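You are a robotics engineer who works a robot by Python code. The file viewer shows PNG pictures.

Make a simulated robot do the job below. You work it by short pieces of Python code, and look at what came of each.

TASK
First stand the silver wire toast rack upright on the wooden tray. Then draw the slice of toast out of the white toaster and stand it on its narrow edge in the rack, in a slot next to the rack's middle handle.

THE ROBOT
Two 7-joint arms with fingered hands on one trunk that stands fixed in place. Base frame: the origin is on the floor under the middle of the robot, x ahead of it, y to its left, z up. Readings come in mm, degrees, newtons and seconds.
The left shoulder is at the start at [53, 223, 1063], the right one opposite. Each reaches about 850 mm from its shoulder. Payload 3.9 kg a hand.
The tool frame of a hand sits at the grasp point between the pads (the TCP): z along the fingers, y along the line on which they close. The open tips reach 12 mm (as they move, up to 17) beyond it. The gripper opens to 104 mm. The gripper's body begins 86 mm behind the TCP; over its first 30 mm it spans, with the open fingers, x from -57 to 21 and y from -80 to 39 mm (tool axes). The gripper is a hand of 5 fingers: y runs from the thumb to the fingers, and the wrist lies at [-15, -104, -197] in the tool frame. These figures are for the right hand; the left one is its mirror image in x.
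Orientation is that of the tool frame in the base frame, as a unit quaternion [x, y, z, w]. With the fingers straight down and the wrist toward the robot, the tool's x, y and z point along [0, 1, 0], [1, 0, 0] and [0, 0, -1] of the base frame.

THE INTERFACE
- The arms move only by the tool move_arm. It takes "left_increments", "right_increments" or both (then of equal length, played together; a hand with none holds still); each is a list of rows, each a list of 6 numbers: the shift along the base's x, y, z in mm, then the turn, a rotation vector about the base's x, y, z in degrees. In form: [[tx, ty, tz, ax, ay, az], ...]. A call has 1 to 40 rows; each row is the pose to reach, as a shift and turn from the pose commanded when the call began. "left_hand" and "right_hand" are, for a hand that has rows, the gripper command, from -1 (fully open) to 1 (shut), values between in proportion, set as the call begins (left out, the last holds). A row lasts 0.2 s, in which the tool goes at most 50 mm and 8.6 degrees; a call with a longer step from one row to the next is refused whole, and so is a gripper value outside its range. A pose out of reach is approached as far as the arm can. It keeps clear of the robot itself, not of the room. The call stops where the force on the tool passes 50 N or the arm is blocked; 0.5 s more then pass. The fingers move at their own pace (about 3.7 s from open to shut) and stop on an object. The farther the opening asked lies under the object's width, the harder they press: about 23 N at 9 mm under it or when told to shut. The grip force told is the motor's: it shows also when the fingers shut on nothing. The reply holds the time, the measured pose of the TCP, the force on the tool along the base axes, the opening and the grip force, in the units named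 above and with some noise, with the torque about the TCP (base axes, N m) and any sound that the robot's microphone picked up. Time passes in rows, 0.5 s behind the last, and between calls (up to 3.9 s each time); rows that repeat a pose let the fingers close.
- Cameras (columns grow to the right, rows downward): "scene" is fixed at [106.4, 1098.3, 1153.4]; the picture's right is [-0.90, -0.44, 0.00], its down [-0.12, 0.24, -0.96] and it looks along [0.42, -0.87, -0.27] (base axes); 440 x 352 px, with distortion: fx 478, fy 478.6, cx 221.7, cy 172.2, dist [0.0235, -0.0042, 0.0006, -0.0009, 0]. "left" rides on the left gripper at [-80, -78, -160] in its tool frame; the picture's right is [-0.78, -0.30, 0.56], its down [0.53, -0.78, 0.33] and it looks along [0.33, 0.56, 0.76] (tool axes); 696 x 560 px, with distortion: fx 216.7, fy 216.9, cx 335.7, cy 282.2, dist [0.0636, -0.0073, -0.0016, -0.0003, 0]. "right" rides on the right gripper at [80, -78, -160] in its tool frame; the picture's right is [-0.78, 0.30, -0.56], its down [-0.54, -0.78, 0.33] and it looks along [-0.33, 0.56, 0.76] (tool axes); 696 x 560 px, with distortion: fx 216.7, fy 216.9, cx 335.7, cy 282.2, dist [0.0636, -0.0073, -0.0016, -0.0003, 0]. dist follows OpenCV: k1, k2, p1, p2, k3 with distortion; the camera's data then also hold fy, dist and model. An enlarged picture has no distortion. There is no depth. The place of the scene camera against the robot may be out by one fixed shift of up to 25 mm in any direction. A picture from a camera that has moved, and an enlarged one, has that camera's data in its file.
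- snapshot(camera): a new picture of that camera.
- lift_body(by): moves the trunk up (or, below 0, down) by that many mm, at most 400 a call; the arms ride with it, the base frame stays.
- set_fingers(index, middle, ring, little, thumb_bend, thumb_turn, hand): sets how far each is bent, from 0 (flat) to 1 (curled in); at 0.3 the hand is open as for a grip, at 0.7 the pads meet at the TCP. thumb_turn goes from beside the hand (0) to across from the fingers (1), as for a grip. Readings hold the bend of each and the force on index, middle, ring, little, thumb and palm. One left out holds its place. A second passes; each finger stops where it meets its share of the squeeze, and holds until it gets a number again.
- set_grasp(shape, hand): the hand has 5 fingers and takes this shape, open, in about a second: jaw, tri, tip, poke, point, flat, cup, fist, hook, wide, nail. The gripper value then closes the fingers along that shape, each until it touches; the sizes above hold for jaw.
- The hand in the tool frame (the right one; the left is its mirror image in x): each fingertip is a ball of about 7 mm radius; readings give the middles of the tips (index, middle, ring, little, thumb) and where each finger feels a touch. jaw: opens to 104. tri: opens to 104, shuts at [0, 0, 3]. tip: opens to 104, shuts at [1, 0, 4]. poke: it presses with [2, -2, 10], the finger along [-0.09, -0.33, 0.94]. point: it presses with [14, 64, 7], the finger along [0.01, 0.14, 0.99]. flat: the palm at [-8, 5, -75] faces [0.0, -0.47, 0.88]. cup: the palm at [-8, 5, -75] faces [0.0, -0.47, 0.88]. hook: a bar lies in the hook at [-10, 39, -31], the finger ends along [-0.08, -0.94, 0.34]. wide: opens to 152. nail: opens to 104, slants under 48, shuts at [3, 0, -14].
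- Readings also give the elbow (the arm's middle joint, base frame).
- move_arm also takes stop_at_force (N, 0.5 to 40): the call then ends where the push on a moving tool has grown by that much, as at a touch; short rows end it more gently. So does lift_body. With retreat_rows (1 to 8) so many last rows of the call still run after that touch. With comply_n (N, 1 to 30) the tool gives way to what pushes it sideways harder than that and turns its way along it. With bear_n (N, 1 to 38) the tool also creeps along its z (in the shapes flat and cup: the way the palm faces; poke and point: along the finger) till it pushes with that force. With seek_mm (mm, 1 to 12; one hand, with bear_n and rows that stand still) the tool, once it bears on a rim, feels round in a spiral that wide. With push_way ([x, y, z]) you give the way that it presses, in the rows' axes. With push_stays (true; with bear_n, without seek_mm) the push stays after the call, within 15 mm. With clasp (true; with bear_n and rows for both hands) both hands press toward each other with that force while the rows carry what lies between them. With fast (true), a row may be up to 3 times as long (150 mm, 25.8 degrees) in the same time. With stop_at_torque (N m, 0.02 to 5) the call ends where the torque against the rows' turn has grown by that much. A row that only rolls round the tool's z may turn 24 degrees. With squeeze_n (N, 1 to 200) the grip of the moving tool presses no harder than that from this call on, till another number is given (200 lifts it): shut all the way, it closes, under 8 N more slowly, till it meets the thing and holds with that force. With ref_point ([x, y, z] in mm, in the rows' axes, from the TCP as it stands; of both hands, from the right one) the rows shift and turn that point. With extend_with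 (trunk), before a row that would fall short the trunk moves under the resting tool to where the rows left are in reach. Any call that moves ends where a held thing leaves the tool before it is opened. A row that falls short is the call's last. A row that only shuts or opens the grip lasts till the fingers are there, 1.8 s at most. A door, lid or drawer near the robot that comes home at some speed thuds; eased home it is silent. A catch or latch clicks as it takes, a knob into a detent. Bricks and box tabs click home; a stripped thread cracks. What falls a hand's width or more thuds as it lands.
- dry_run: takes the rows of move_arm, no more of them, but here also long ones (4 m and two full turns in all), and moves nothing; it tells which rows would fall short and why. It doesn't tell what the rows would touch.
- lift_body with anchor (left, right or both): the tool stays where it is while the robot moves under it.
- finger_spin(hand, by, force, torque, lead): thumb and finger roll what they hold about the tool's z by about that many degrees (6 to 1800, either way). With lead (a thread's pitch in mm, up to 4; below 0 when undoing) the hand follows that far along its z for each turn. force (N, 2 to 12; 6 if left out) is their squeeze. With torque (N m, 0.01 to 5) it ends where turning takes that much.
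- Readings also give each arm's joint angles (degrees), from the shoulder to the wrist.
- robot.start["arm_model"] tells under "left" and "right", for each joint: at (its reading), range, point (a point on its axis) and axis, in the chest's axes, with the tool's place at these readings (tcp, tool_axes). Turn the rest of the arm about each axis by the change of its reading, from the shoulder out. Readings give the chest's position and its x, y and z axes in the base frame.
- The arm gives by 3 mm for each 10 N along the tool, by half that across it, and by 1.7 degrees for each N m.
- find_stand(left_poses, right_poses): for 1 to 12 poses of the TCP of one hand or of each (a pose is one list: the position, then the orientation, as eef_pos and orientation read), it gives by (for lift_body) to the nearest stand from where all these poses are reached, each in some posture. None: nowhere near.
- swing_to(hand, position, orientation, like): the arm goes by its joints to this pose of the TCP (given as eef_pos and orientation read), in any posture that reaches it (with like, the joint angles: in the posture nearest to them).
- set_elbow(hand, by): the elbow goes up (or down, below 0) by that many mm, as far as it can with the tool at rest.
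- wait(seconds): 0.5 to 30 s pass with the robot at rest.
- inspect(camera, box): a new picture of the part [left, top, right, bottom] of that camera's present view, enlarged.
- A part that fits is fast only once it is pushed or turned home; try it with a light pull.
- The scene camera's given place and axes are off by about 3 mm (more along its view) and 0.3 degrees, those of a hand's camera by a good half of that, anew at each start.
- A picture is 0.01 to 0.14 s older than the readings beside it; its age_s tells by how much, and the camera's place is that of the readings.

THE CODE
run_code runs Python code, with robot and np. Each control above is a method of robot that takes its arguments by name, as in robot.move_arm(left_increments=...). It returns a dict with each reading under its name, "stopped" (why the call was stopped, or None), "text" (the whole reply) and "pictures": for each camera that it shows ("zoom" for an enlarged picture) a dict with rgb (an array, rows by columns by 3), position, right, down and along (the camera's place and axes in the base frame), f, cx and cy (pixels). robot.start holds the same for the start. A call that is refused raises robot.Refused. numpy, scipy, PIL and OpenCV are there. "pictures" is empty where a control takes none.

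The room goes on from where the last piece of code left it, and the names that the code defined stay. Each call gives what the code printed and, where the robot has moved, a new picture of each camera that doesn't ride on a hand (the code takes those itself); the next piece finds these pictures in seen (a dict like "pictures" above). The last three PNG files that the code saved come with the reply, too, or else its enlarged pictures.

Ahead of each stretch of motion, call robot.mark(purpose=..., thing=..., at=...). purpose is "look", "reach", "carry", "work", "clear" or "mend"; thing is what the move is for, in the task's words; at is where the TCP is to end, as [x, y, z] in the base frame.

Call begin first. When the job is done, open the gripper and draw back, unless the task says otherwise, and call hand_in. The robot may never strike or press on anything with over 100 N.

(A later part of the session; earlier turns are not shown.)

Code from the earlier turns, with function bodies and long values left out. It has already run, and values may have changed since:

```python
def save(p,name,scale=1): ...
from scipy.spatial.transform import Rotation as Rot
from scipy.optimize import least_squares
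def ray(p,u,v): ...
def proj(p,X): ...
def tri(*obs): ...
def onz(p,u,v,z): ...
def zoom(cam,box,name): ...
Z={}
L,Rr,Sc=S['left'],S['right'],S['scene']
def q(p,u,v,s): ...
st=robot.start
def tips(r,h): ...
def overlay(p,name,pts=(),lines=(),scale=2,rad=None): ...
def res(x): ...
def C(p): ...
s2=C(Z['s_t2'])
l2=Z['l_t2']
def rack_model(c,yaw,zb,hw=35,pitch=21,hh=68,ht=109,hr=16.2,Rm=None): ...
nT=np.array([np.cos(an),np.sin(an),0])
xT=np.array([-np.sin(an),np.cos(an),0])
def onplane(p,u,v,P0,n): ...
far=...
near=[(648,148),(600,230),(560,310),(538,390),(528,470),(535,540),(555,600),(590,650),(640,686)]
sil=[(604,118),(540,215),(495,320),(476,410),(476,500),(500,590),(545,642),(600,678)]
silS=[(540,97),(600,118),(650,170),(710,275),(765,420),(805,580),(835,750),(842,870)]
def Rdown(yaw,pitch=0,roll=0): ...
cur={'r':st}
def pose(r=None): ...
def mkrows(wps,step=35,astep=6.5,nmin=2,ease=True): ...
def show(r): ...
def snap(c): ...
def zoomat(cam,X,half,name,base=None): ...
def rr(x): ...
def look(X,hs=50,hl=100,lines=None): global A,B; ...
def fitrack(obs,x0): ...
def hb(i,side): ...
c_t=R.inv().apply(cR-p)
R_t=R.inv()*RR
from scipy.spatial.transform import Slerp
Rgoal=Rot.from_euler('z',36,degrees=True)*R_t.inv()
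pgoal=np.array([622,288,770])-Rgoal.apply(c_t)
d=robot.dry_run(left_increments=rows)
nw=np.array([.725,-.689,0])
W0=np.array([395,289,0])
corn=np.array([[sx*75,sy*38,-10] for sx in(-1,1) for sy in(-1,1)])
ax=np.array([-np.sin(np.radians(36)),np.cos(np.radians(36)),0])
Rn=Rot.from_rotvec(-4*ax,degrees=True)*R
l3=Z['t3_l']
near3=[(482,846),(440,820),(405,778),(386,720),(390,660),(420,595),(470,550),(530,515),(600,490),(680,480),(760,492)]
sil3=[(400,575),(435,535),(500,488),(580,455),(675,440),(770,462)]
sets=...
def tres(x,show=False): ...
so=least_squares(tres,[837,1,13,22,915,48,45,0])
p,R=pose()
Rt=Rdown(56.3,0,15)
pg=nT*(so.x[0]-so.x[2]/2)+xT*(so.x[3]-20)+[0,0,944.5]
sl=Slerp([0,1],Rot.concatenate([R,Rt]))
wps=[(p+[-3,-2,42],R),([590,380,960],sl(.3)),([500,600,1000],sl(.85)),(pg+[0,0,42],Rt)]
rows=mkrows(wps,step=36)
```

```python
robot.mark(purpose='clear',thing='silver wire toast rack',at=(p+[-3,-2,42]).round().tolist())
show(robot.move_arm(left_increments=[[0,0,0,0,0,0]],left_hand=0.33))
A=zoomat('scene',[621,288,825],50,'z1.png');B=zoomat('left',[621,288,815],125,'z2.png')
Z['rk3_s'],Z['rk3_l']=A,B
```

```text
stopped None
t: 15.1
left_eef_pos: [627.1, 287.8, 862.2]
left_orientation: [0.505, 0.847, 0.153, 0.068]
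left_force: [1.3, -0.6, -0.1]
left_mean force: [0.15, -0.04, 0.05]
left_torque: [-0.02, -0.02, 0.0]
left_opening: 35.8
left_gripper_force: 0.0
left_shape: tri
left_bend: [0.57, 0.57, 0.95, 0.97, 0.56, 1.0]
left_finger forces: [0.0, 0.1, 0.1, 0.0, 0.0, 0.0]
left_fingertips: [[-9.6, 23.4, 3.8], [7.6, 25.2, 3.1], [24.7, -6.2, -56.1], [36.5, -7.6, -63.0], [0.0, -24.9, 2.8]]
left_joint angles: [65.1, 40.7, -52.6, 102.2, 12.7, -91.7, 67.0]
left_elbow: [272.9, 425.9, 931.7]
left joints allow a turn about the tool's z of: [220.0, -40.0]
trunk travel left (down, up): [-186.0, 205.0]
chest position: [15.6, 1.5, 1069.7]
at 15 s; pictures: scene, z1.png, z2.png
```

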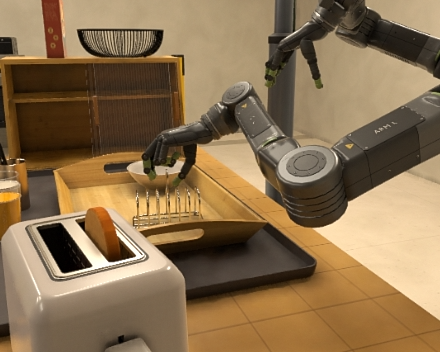

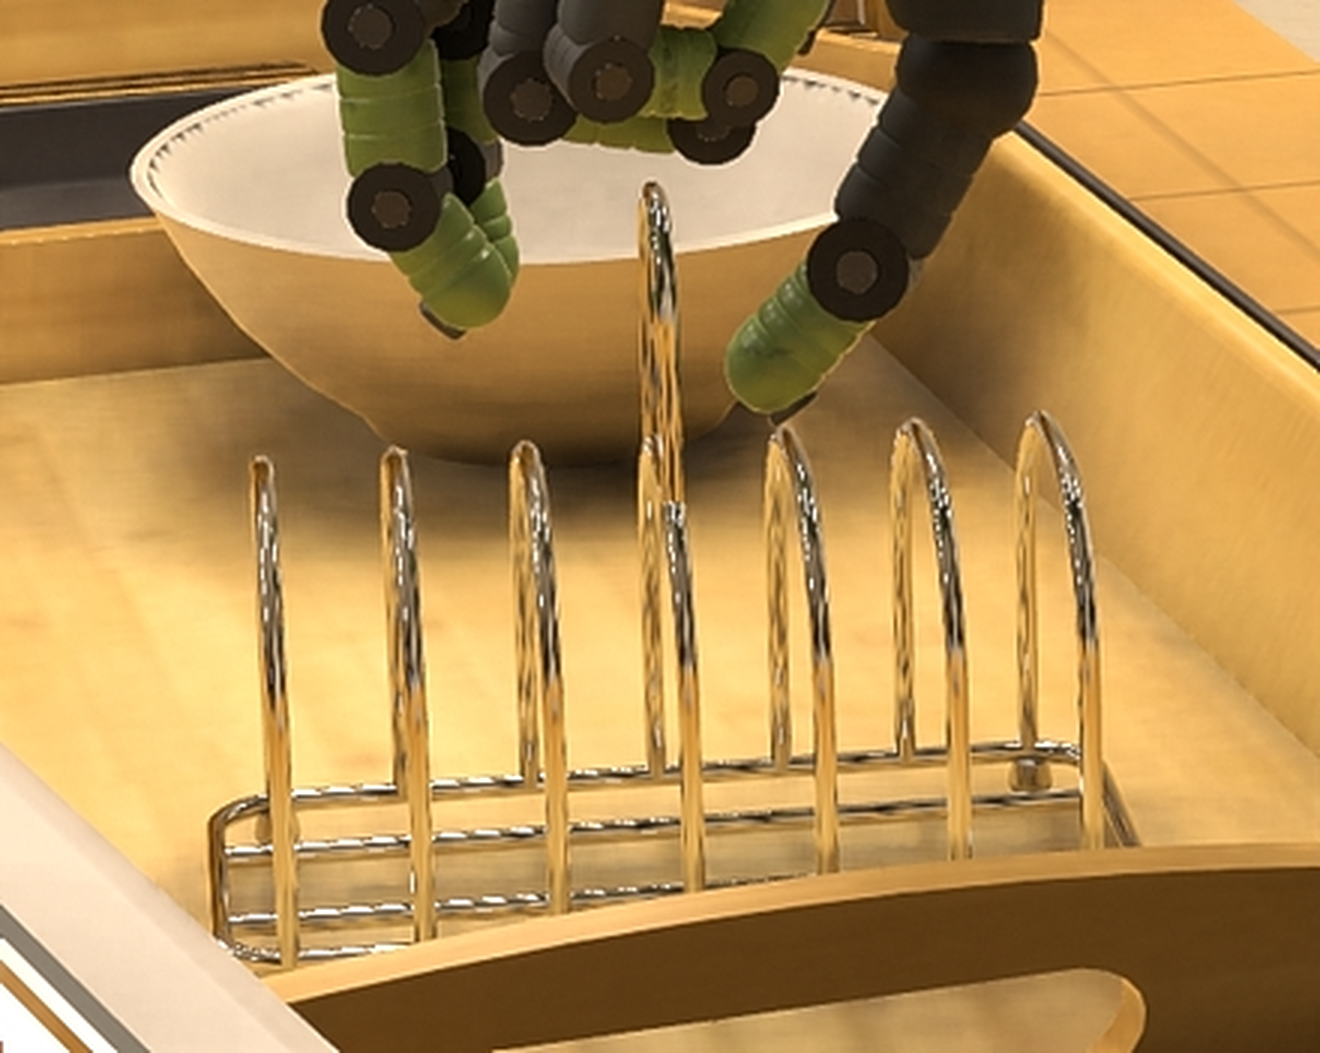

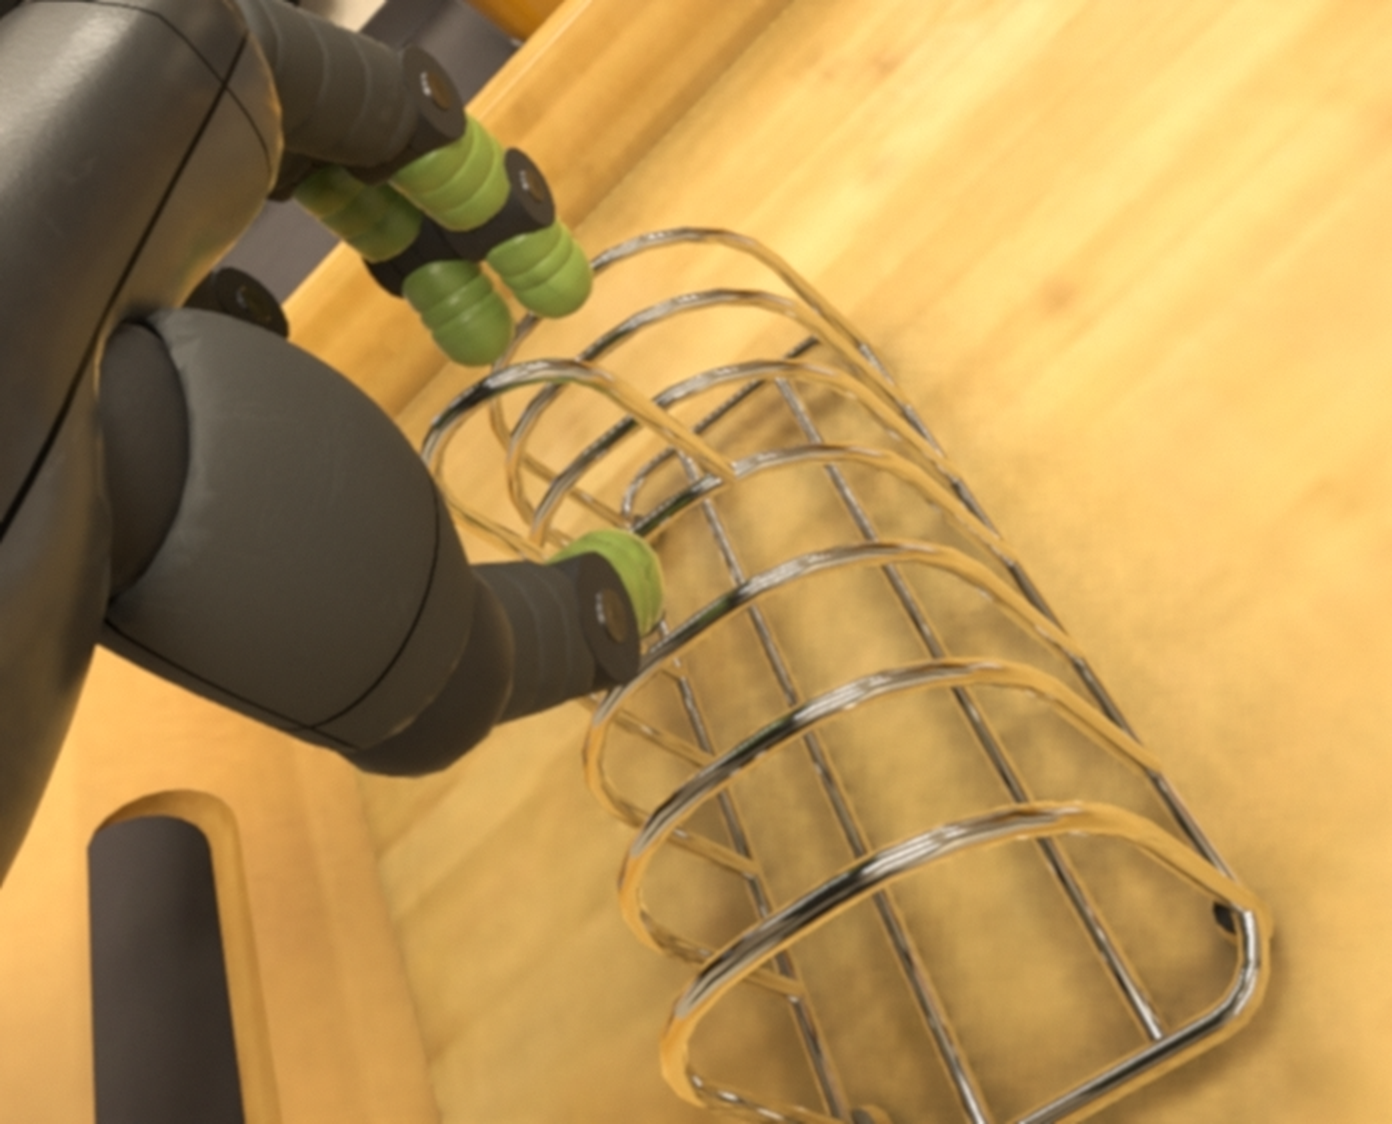

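```python
obs=[(A,3,hb(i,-1),uv) for i,uv in [(1,(403,791)),(2,(530,782)),(3,(656,773)),(4,(781,765)),(5,(905,757)),(6,(1027,748))]]
obs+=[(B,2,hb(i,-1),uv) for i,uv in [(3,(1006,553)),(4,(1072,650)),(5,(1150,766)),(6,(1243,903))]]
obs+=[(B,2,hb(i,1),uv) for i,uv in [(2,(680,672)),(3,(712,762)),(4,(749,868)),(5,(795,992))]]
cR,RR=fitrack(obs,[621,288,770,0,0,.6]);print(cR,RR.as_euler('ZYX',degrees=True))
p,R=pose()
sl=Slerp([0,1],Rot.concatenate([R,Rt]))
wps=[(p+[-4,-3,50],R),([590,380,962],sl(.3)),([500,600,1000],sl(.85)),(pg+[0,0,40],Rt)]
robot.mark(purpose='reach',thing='slice of toast',at=pg.round().tolist())
show(robot.move_arm(left_increments=mkrows(wps,step=36)))
def toast_model(c,n,th=13.2,ra=48.3,rb=44.4):
    x=np.cross([0,0,1],n);x/=np.linalg.norm(x);z=np.cross(n,x);t=np.linspace(0,np.pi,40)
    return [np.array([c+s*n*th/2+ra*np.cos(a)*x+rb*np.sin(a)*z for a in t]) for s in (-1,1)]
T=toast_model(nT*829.5+xT*20.4+[0,0,915.1],nT)
look(pg+xT*15+[0,0,10],65,120,T)
```

```text
rms 0.2098243442134051
[622.16618483 285.62619638 770.02253389] [37.0996156  -0.06883774 -0.200232  ]
stopped None
t: 18.8
left_eef_pos: [461.4, 691.7, 983.1]
left_orientation: [0.289, 0.948, 0.04, -0.126]
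left_force: [0.1, 0.4, -0.3]
left_torque: [0.04, 0.0, 0.0]
left_opening: 36.4
left_gripper_force: 0.1
left_shape: tri
left_bend: [0.57, 0.57, 0.95, 0.96, 0.56, 1.0]
left_finger forces: [0.0, 0.1, 0.0, 0.1, 0.0, 0.1]
left_fingertips: [[-9.3, 25.4, 4.4], [7.6, 25.2, 3.1], [24.7, -6.2, -56.1], [35.6, -7.2, -62.0], [0.3, -25.7, 3.6]]
left_joint angles: [78.9, 71.6, -38.1, 72.2, 35.2, -99.4, 31.4]
left_elbow: [166.3, 531.5, 1040.6]
left joints allow a turn about the tool's z of: [80.0, -80.0]
trunk travel left (down, up): [-186.0, 205.0]
chest position: [15.5, 3.3, 1068.5]
at 19 s; pictures: scene, z1.png, z2.png
```

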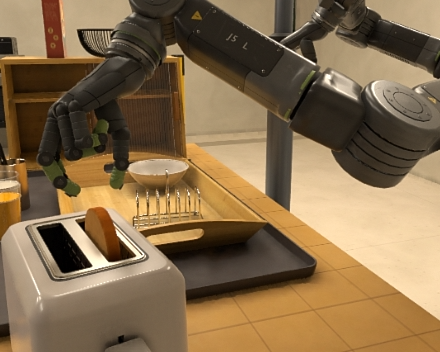

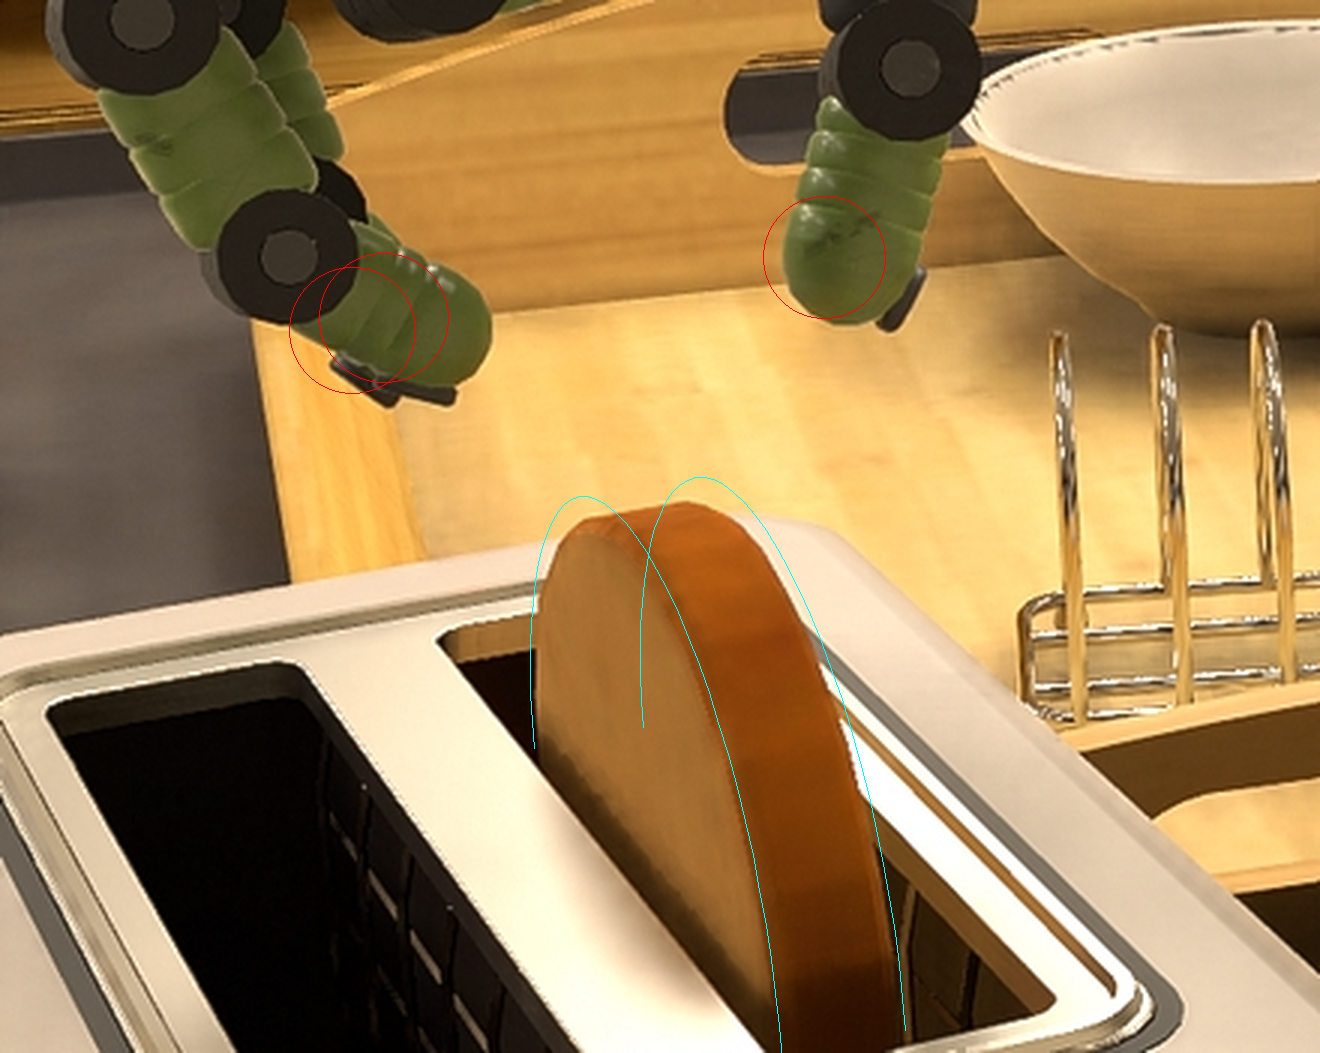

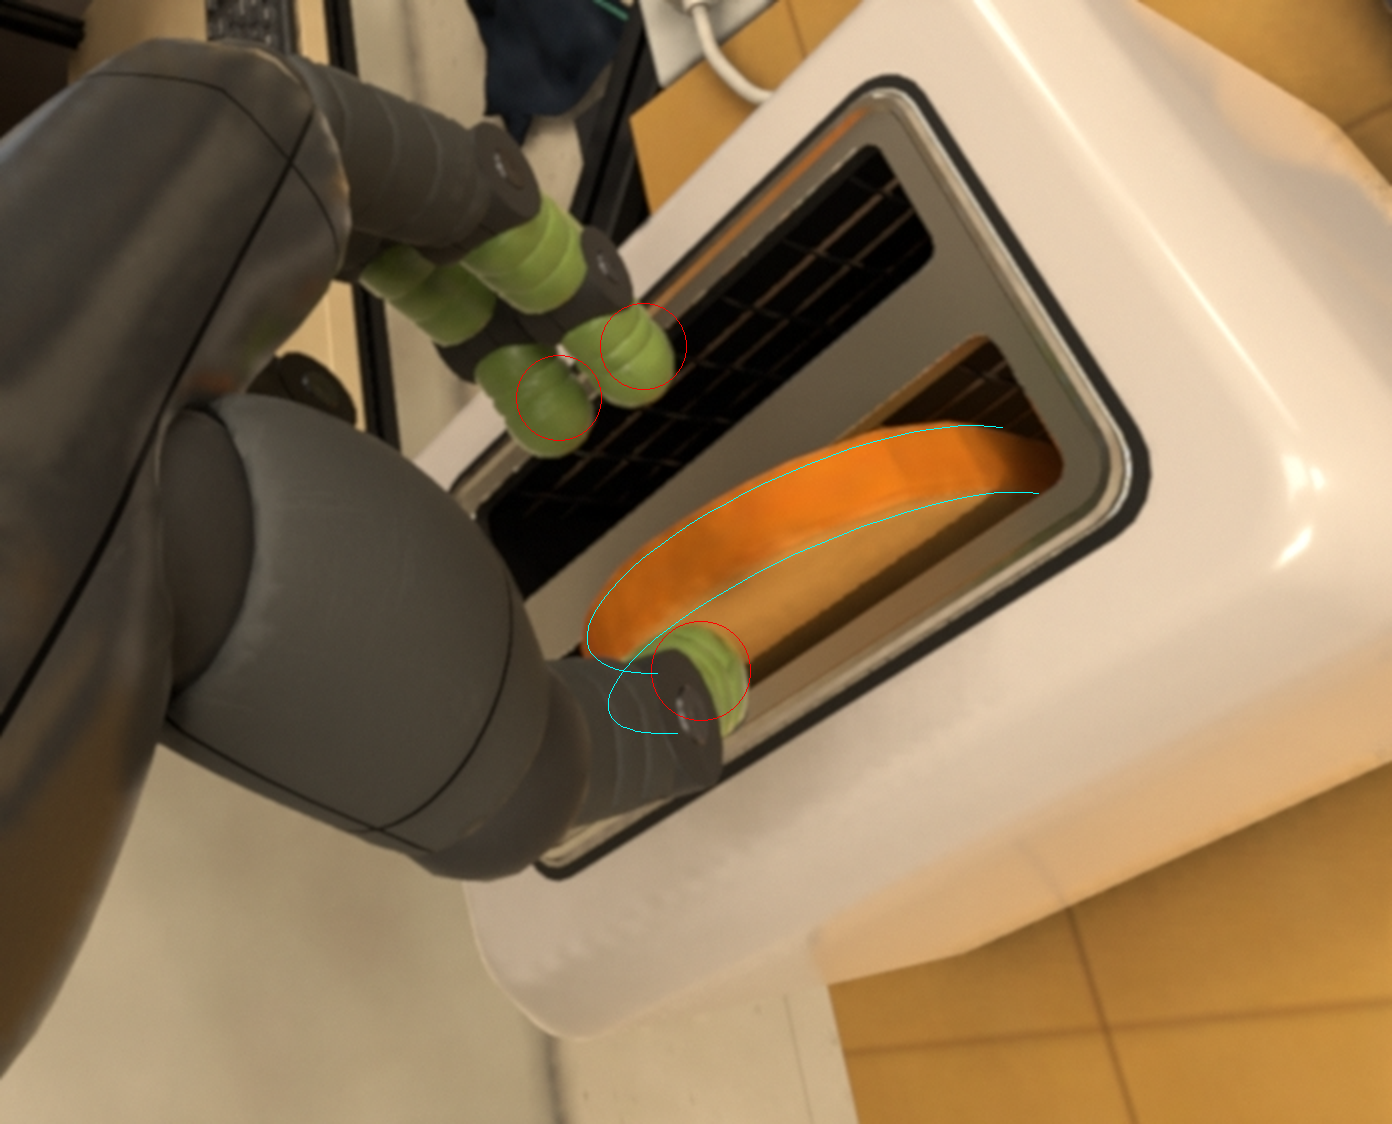

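```python
for s_,l_ in [((438,637),(985,336)),((300,665),(934,250)),((47,710),(872,144))]:
    print(tri(q(A,*s_,3),q(B,*l_,2)))
for s_,l_ in [((806,372),(985,336)),((789,310),(934,250)),((777,246),(872,144)),((872,415),(1148,490)),((808,188),(890,74)),((347,1033),(556,880))]:
    print(tri(q(l3,*s_,2),q(B,*l_,2)))
for i in range(3):
    s_=snap('left');print(s_['position'],s_['along'])
p,R=pose();print(R.inv().apply(s_['position']-p))
for pic,pp,qq in [(L,st['left_eef_pos'],st['left_orientation']),(Z['pre_full'],[419.8,441.3,901.2],[0.35,0.937,0,0]),(Z['rk3_l'],[627.1,287.8,862.2],[0.505,0.847,0.153,0.068])]:
    Rq=Rot.from_quat(qq);print(Rq.inv().apply(pic['position']-pp),Rq.inv().apply(pic['along']),Rq.inv().apply(pic['right']))
```

```text
(array([501. , 681.3, 927.7]), [1.0, 1.0])
(array([510.5, 695.9, 928.1]), [2.3, 2.3])
(array([525.8, 718.8, 927.8]), [1.3, 1.3])
(array([502.1, 682.6, 926.6]), [0.5, 0.5])
(array([512.9, 697.3, 928.3]), [0.8, 0.8])
(array([527.5, 720.4, 926.8]), [0.7, 0.7])
(array([492.4, 644.7, 929.9]), [2.2, 2.2])
(array([541.2, 723.6, 925.5]), [0.8, 0.8])
(array([362.1, 728.2, 928.1]), [0.0, 0.0])
[ 515.4  559.9 1118.1] [-0.1214  0.7528 -0.647 ]
[ 515.4  559.9 1118.1] [-0.1214  0.7528 -0.647 ]
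[ 515.4  559.9 1118.1] [-0.1214  0.7528 -0.647 ]
[ -78.79085166  -78.8063433  -161.53576059]
[ -80.9576685   -76.6        -161.67162989] [0.33595227 0.5558     0.76035268] [-0.77492292 -0.2957      0.55859437]
[ -80.43313306  -77.69498765 -160.7       ] [0.33480383 0.5555514  0.7611    ] [-0.77589875 -0.2957518   0.5572    ]
[ -80.6835107   -78.4725961  -160.37606668] [0.33369788 0.55647072 0.76092334] [-0.77628015 -0.29586986  0.55671601]
at 19 s; pictures: none, as the robot has not moved
```

```python
CAM_T=np.array([-80.3,-77.9,-161.0])
def refine():
    p,R=pose();pc=snap('left')['position']-R.apply(CAM_T);r=dict(cur['r']);r['left_eef_pos']=(p+pc)/2;cur['r']=r;print('tcp',r['left_eef_pos'].round(1))
refine()
pg=nT*829.8+xT*0.5+[0,0,945]
show(robot.move_arm(left_increments=mkrows([(pg,Rt)],step=9),left_hand=0.5,stop_at_force=4))
refine()
look(pg+xT*10+[0,0,0],65,110,T)
```

```text
tcp [460.6 691.7 983.6]
stopped None
t: 20.9
left_eef_pos: [458.8, 690.8, 946.7]
left_orientation: [0.286, 0.95, 0.037, -0.123]
left_force: [-0.3, 0.7, 0.6]
left_torque: [-0.02, 0.0, 0.01]
left_opening: 26.0
left_gripper_force: 0.1
left_shape: tri
left_bend: [0.6, 0.61, 0.95, 0.96, 0.6, 1.0]
left_finger forces: [0.1, 0.0, 0.1, 0.0, 0.0, 0.0]
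left_fingertips: [[-9.7, 20.3, 4.3], [8.5, 20.0, 3.4], [24.7, -6.2, -56.1], [36.8, -7.4, -61.5], [-0.1, -21.2, 3.1]]
left_joint angles: [71.8, 73.8, -37.8, 74.4, 38.2, -95.5, 36.4]
left_elbow: [153.8, 533.8, 1028.4]
left joints allow a turn about the tool's z of: [80.0, -50.0]
trunk travel left (down, up): [-186.0, 205.0]
chest position: [15.3, 3.4, 1068.5]
tcp [458.7 691.1 946.9]
at 21 s; pictures: scene, z1.png, z2.png
```

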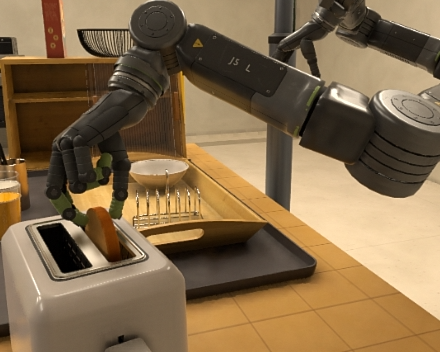

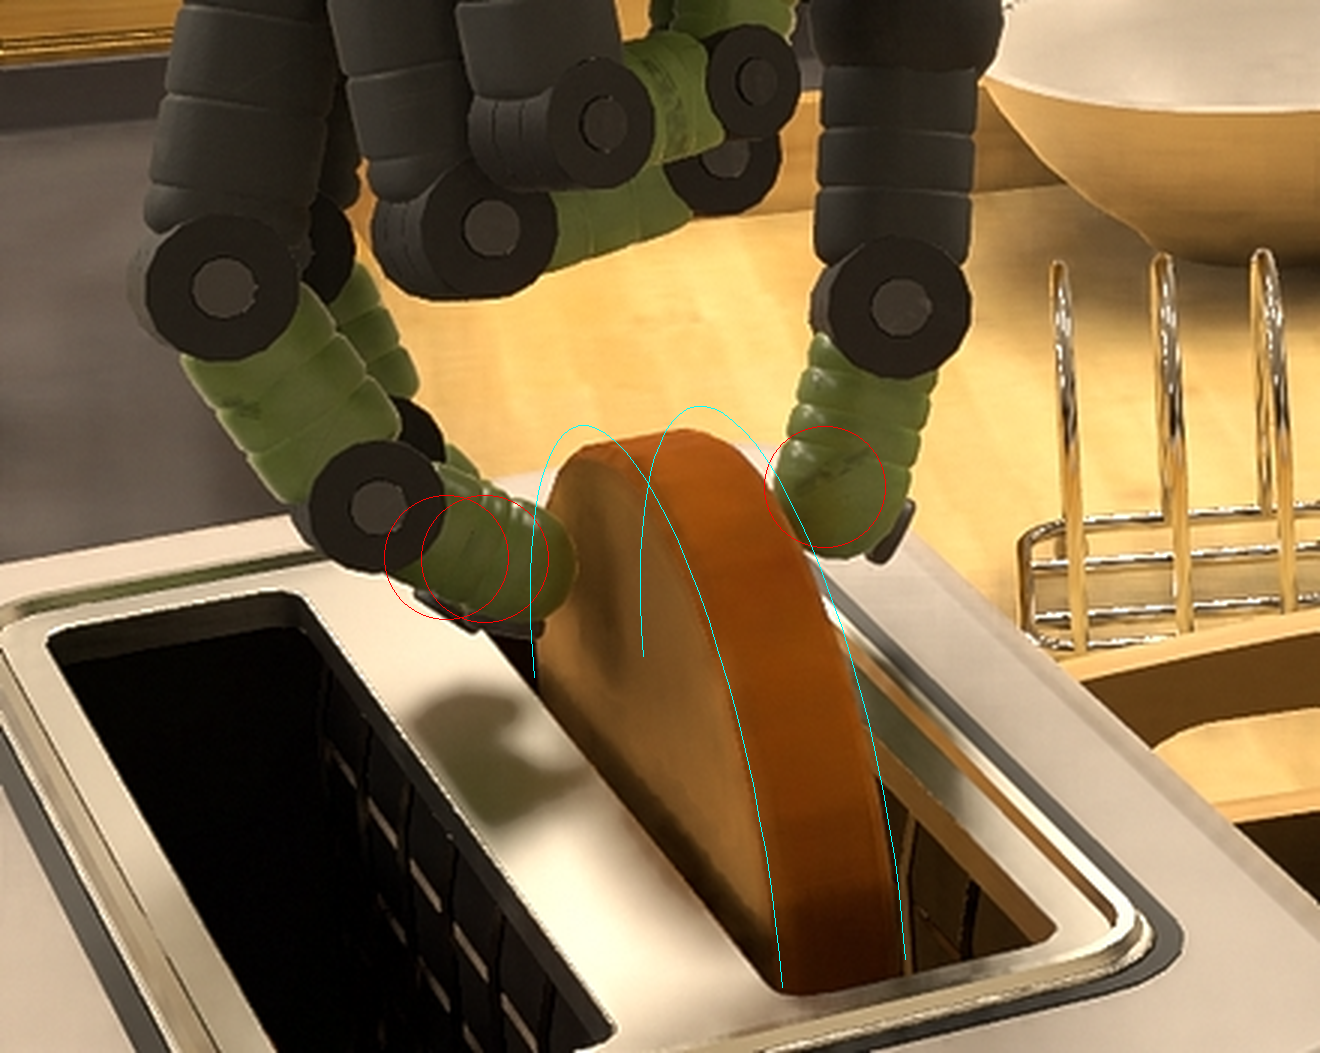

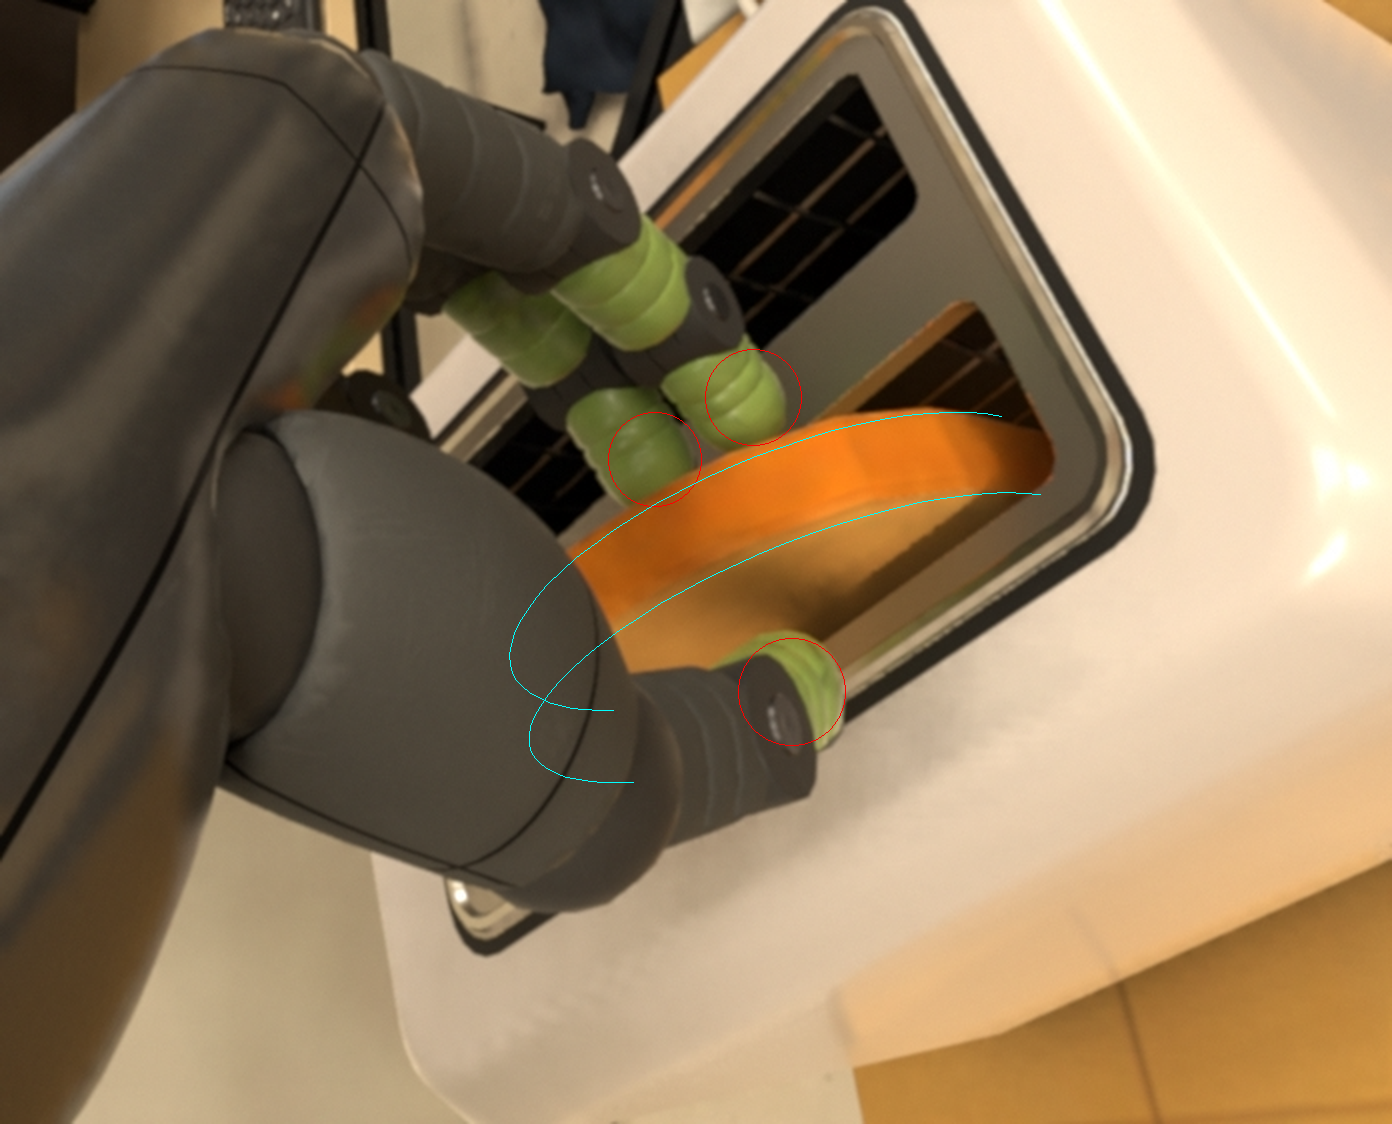

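```python
show(robot.move_arm(left_increments=[[1.0,-0.3,-1.8,0,0,0]]*5,left_hand=1,squeeze_n=8))
refine()
look(pg+xT*10+[0,0,0],65,110,T)
```

```text
stopped None
t: 22.3
left_eef_pos: [459.5, 690.7, 945.0]
left_orientation: [0.285, 0.95, 0.036, -0.124]
left_force: [0.8, 1.0, 0.7]
left_mean force: [0.27, 0.1, 0.17]
left_torque: [0.0, -0.01, 0.04]
left_opening: 0.1
left_gripper_force: 0.1
left_shape: tri
left_bend: [0.67, 0.69, 0.95, 0.96, 0.69, 1.0]
left_finger forces: [0.0, 0.1, 0.1, 0.1, 0.0, 0.0]
left_fingertips: [[-9.8, 4.3, 5.1], [8.3, 5.7, 4.5], [24.7, -6.2, -56.1], [36.8, -7.4, -61.5], [-0.1, -14.5, 5.2]]
left_joint angles: [71.7, 73.6, -37.8, 74.5, 38.1, -95.4, 36.6]
left_elbow: [153.8, 533.8, 1028.4]
left joints allow a turn about the tool's z of: [80.0, -50.0]
trunk travel left (down, up): [-186.0, 205.0]
chest position: [15.3, 3.3, 1068.5]
tcp [459.2 690.  945.1]
at 22 s; pictures: scene, z1.png, z2.png
```

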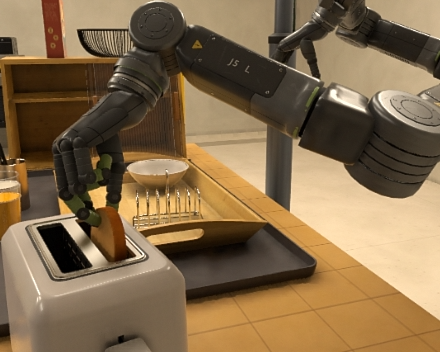

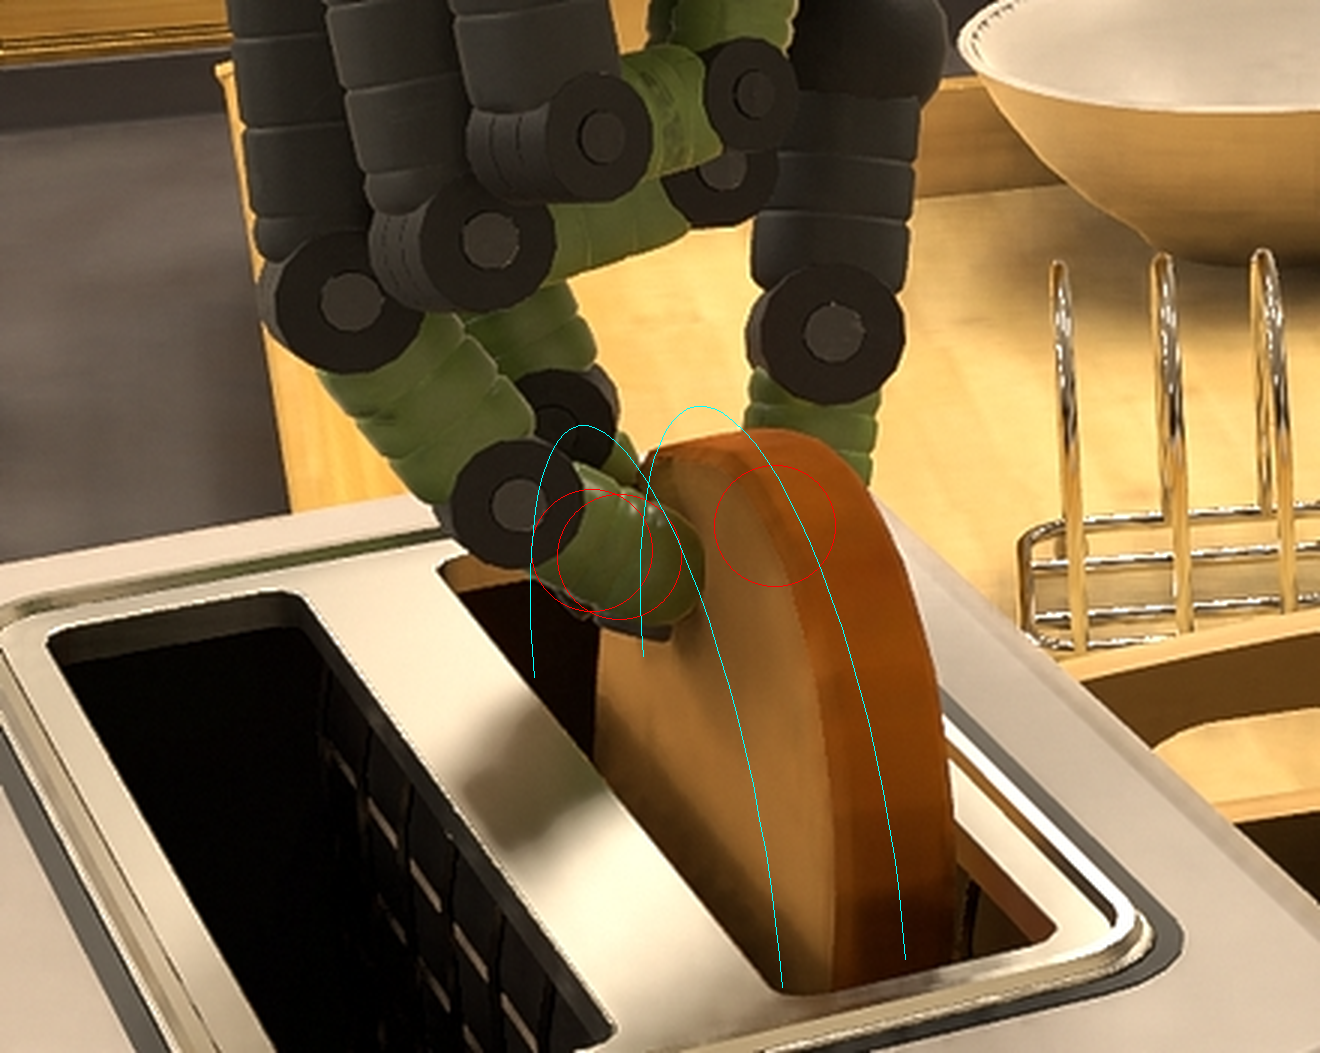

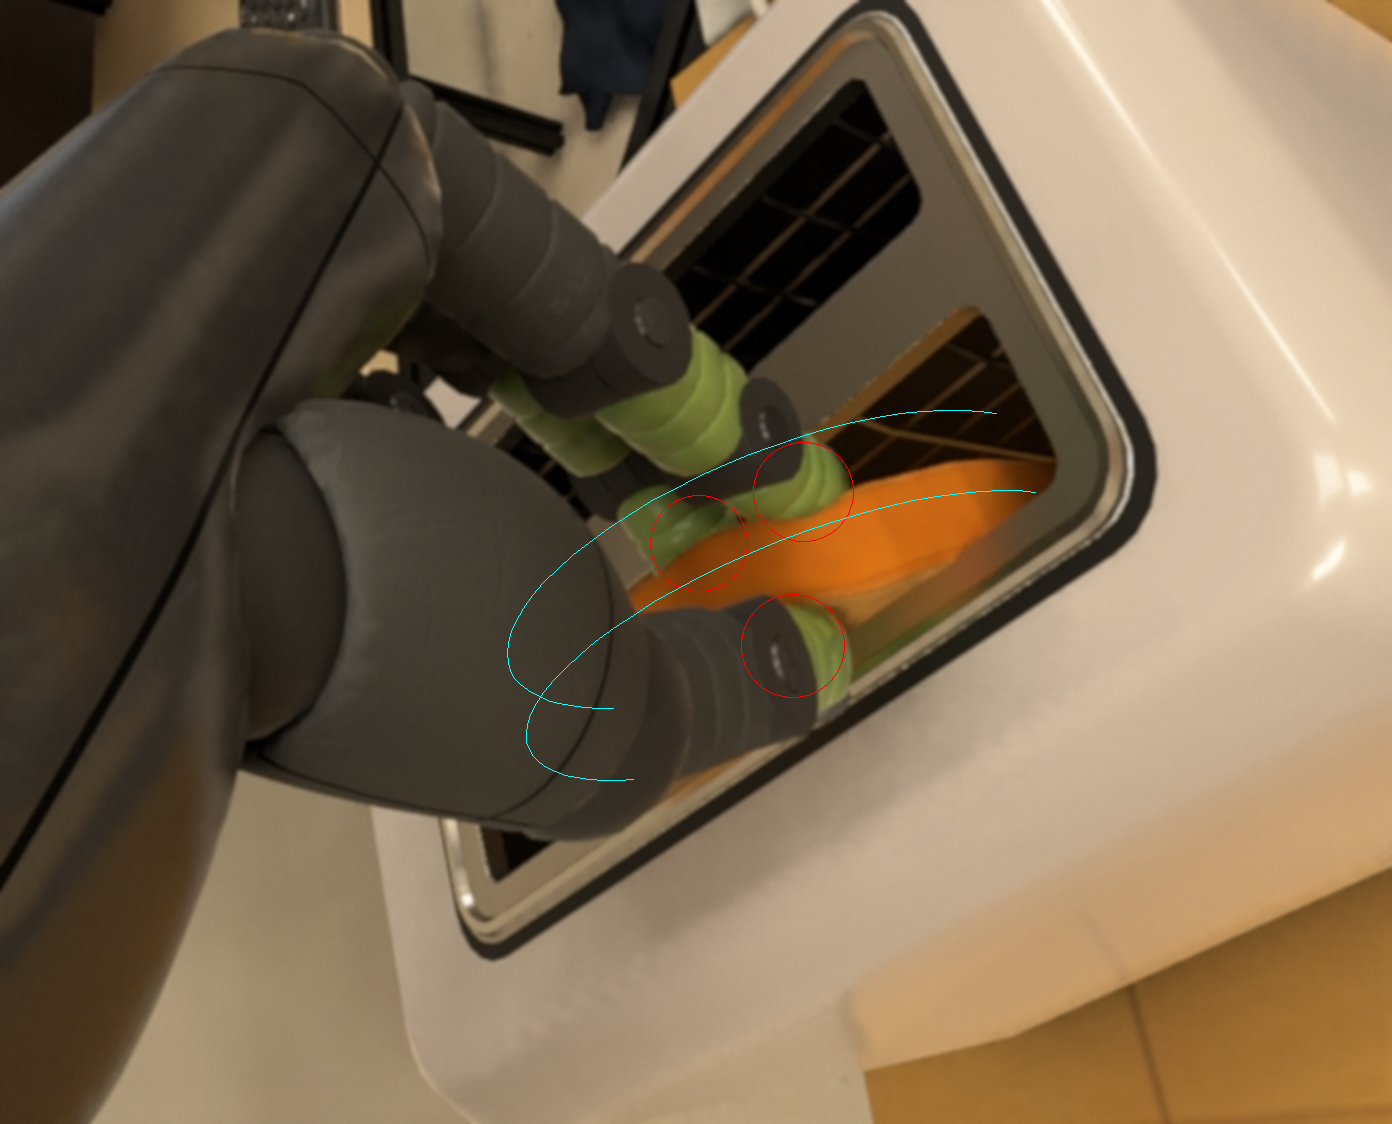

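```python
show(robot.wait(seconds=0.5))
refine()
look(pg+xT*10+[0,0,0],50,80,[])
```

```text
stopped None
t: 23.0
left_eef_pos: [459.7, 690.5, 944.8]
left_orientation: [0.285, 0.95, 0.036, -0.124]
left_force: [0.2, 0.5, 0.9]
left_mean force: [0.38, 0.55, 0.56]
left_torque: [0.0, -0.03, 0.06]
left_opening: 0.1
left_gripper_force: 7.9
left_shape: tri
left_bend: [0.68, 0.7, 0.98, 0.99, 0.7, 1.0]
left_finger forces: [0.1, 0.0, 0.0, 0.0, 0.0, 0.1]
left_fingertips: [[-9.9, 3.1, 5.0], [8.3, 4.7, 5.2], [24.9, -7.1, -60.1], [35.9, -8.3, -64.9], [-0.8, -11.6, 4.4]]
left_joint angles: [71.7, 73.6, -37.8, 74.5, 38.1, -95.4, 36.6]
left_elbow: [153.8, 533.8, 1028.4]
trunk travel left (down, up): [-186.0, 205.0]
chest position: [15.4, 3.4, 1068.5]
tcp [459.4 689.8 944.9]
at 23 s; pictures: scene, z1.png, z2.png
```

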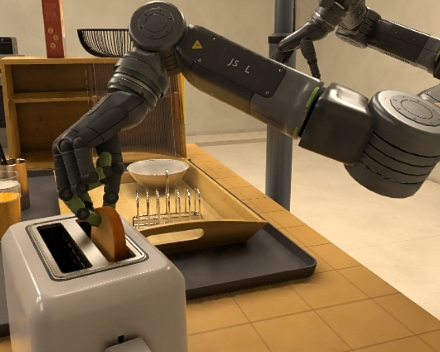

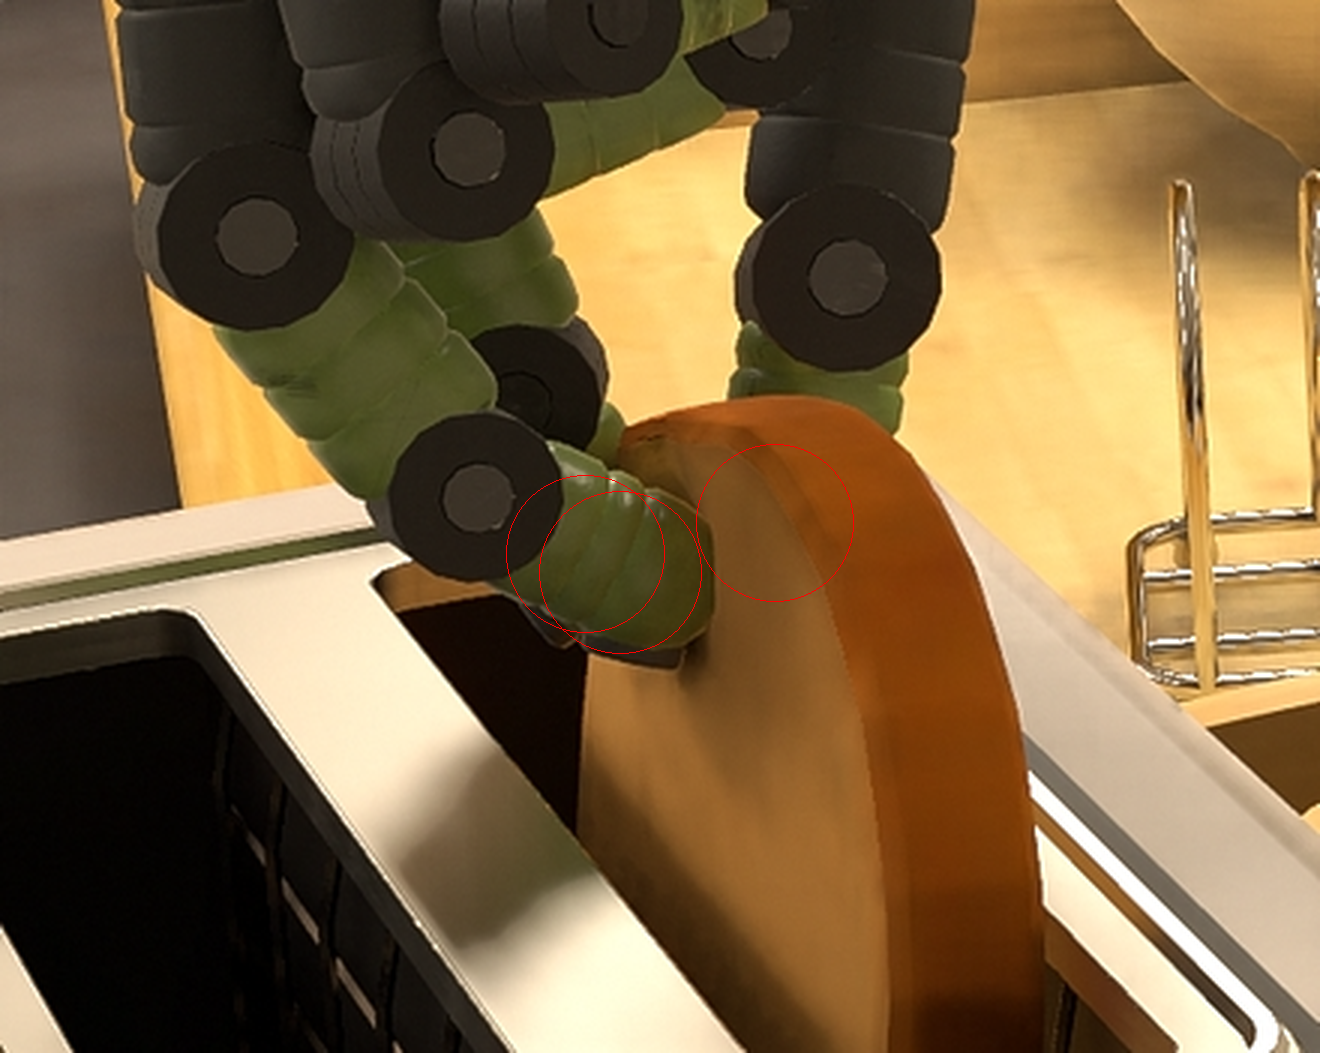

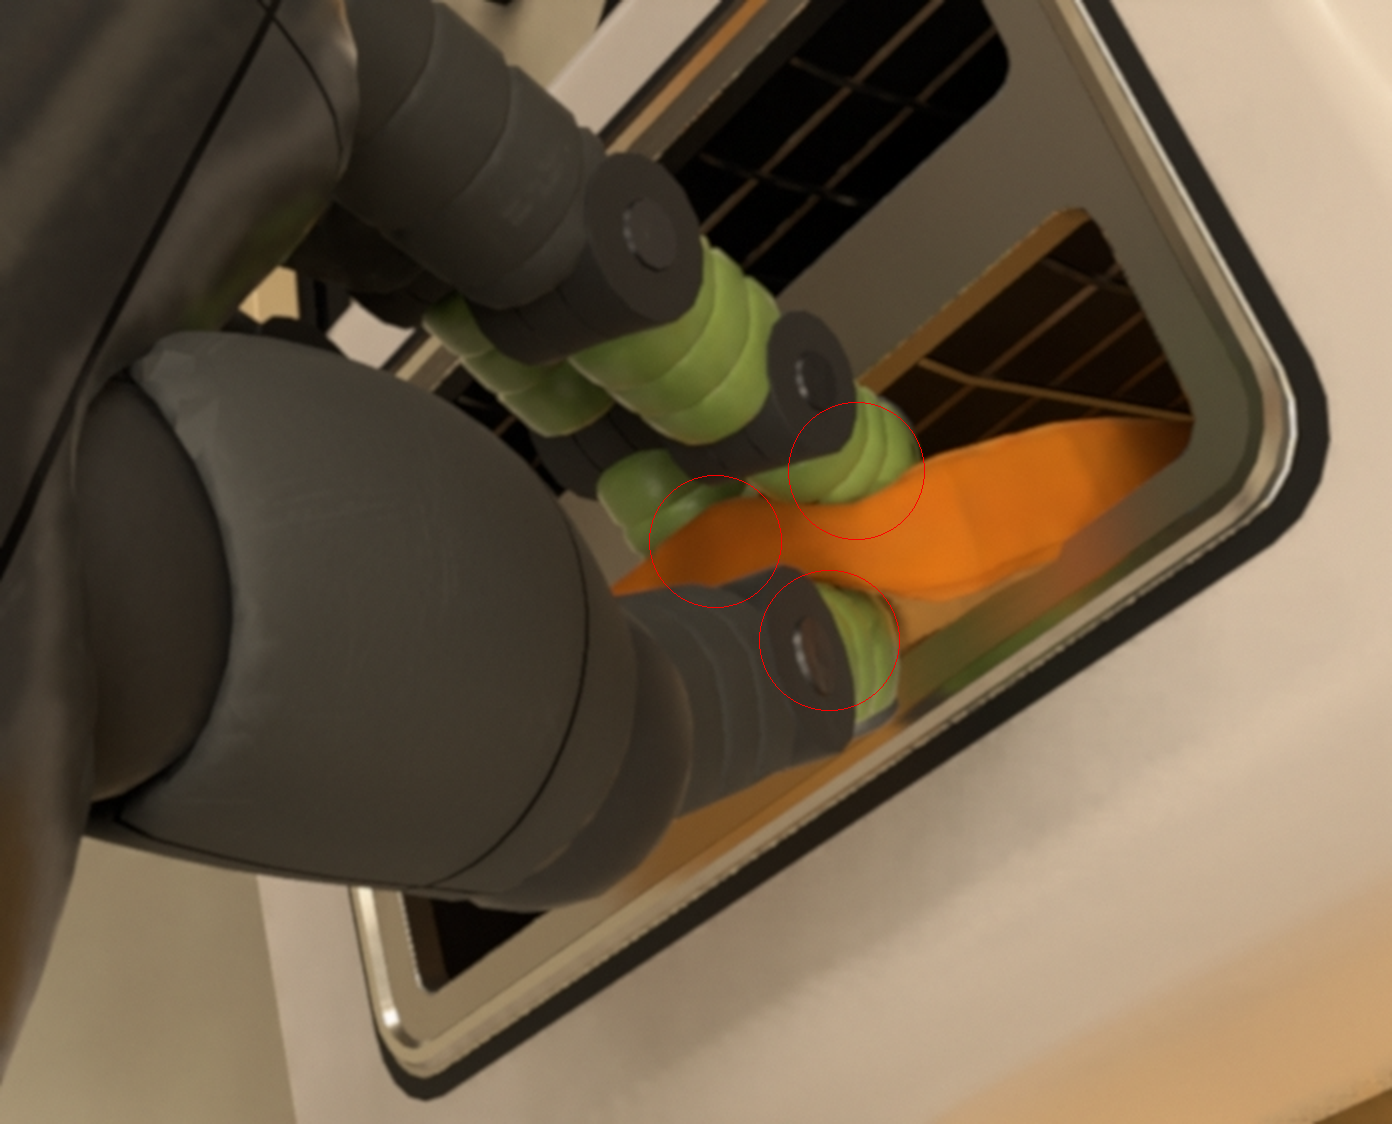

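```python
robot.mark(purpose='mend',thing='slice of toast',at=pg.round().tolist())
show(robot.move_arm(left_increments=[[0,0,0,0,0,0]],left_hand=0.87))
refine()
look(pg+xT*10+[0,0,0],50,80,[])
```

```text
stopped None
t: 24.1
left_eef_pos: [459.4, 690.5, 944.6]
left_orientation: [0.286, 0.95, 0.035, -0.124]
left_force: [-0.1, -0.6, 0.3]
left_mean force: [0.42, 0.4, 0.35]
left_torque: [0.01, -0.01, 0.04]
left_opening: 8.0
left_gripper_force: 0.0
left_shape: tri
left_bend: [0.67, 0.67, 0.95, 0.96, 0.67, 1.0]
left_finger forces: [0.1, 0.0, 0.1, 0.0, 0.0, 0.0]
left_fingertips: [[-8.5, 10.7, 4.2], [8.9, 10.9, 3.6], [25.1, -7.5, -55.1], [36.1, -7.9, -62.8], [-0.3, -10.3, 3.2]]
left_joint angles: [71.6, 73.7, -37.8, 74.5, 38.2, -95.4, 36.6]
left_elbow: [153.8, 533.8, 1028.4]
left joints allow a turn about the tool's z of: [80.0, -50.0]
trunk travel left (down, up): [-186.0, 205.0]
chest position: [15.3, 3.3, 1068.5]
tcp [459.1 689.7 944.6]
at 24 s; pictures: scene, z1.png, z2.png
```

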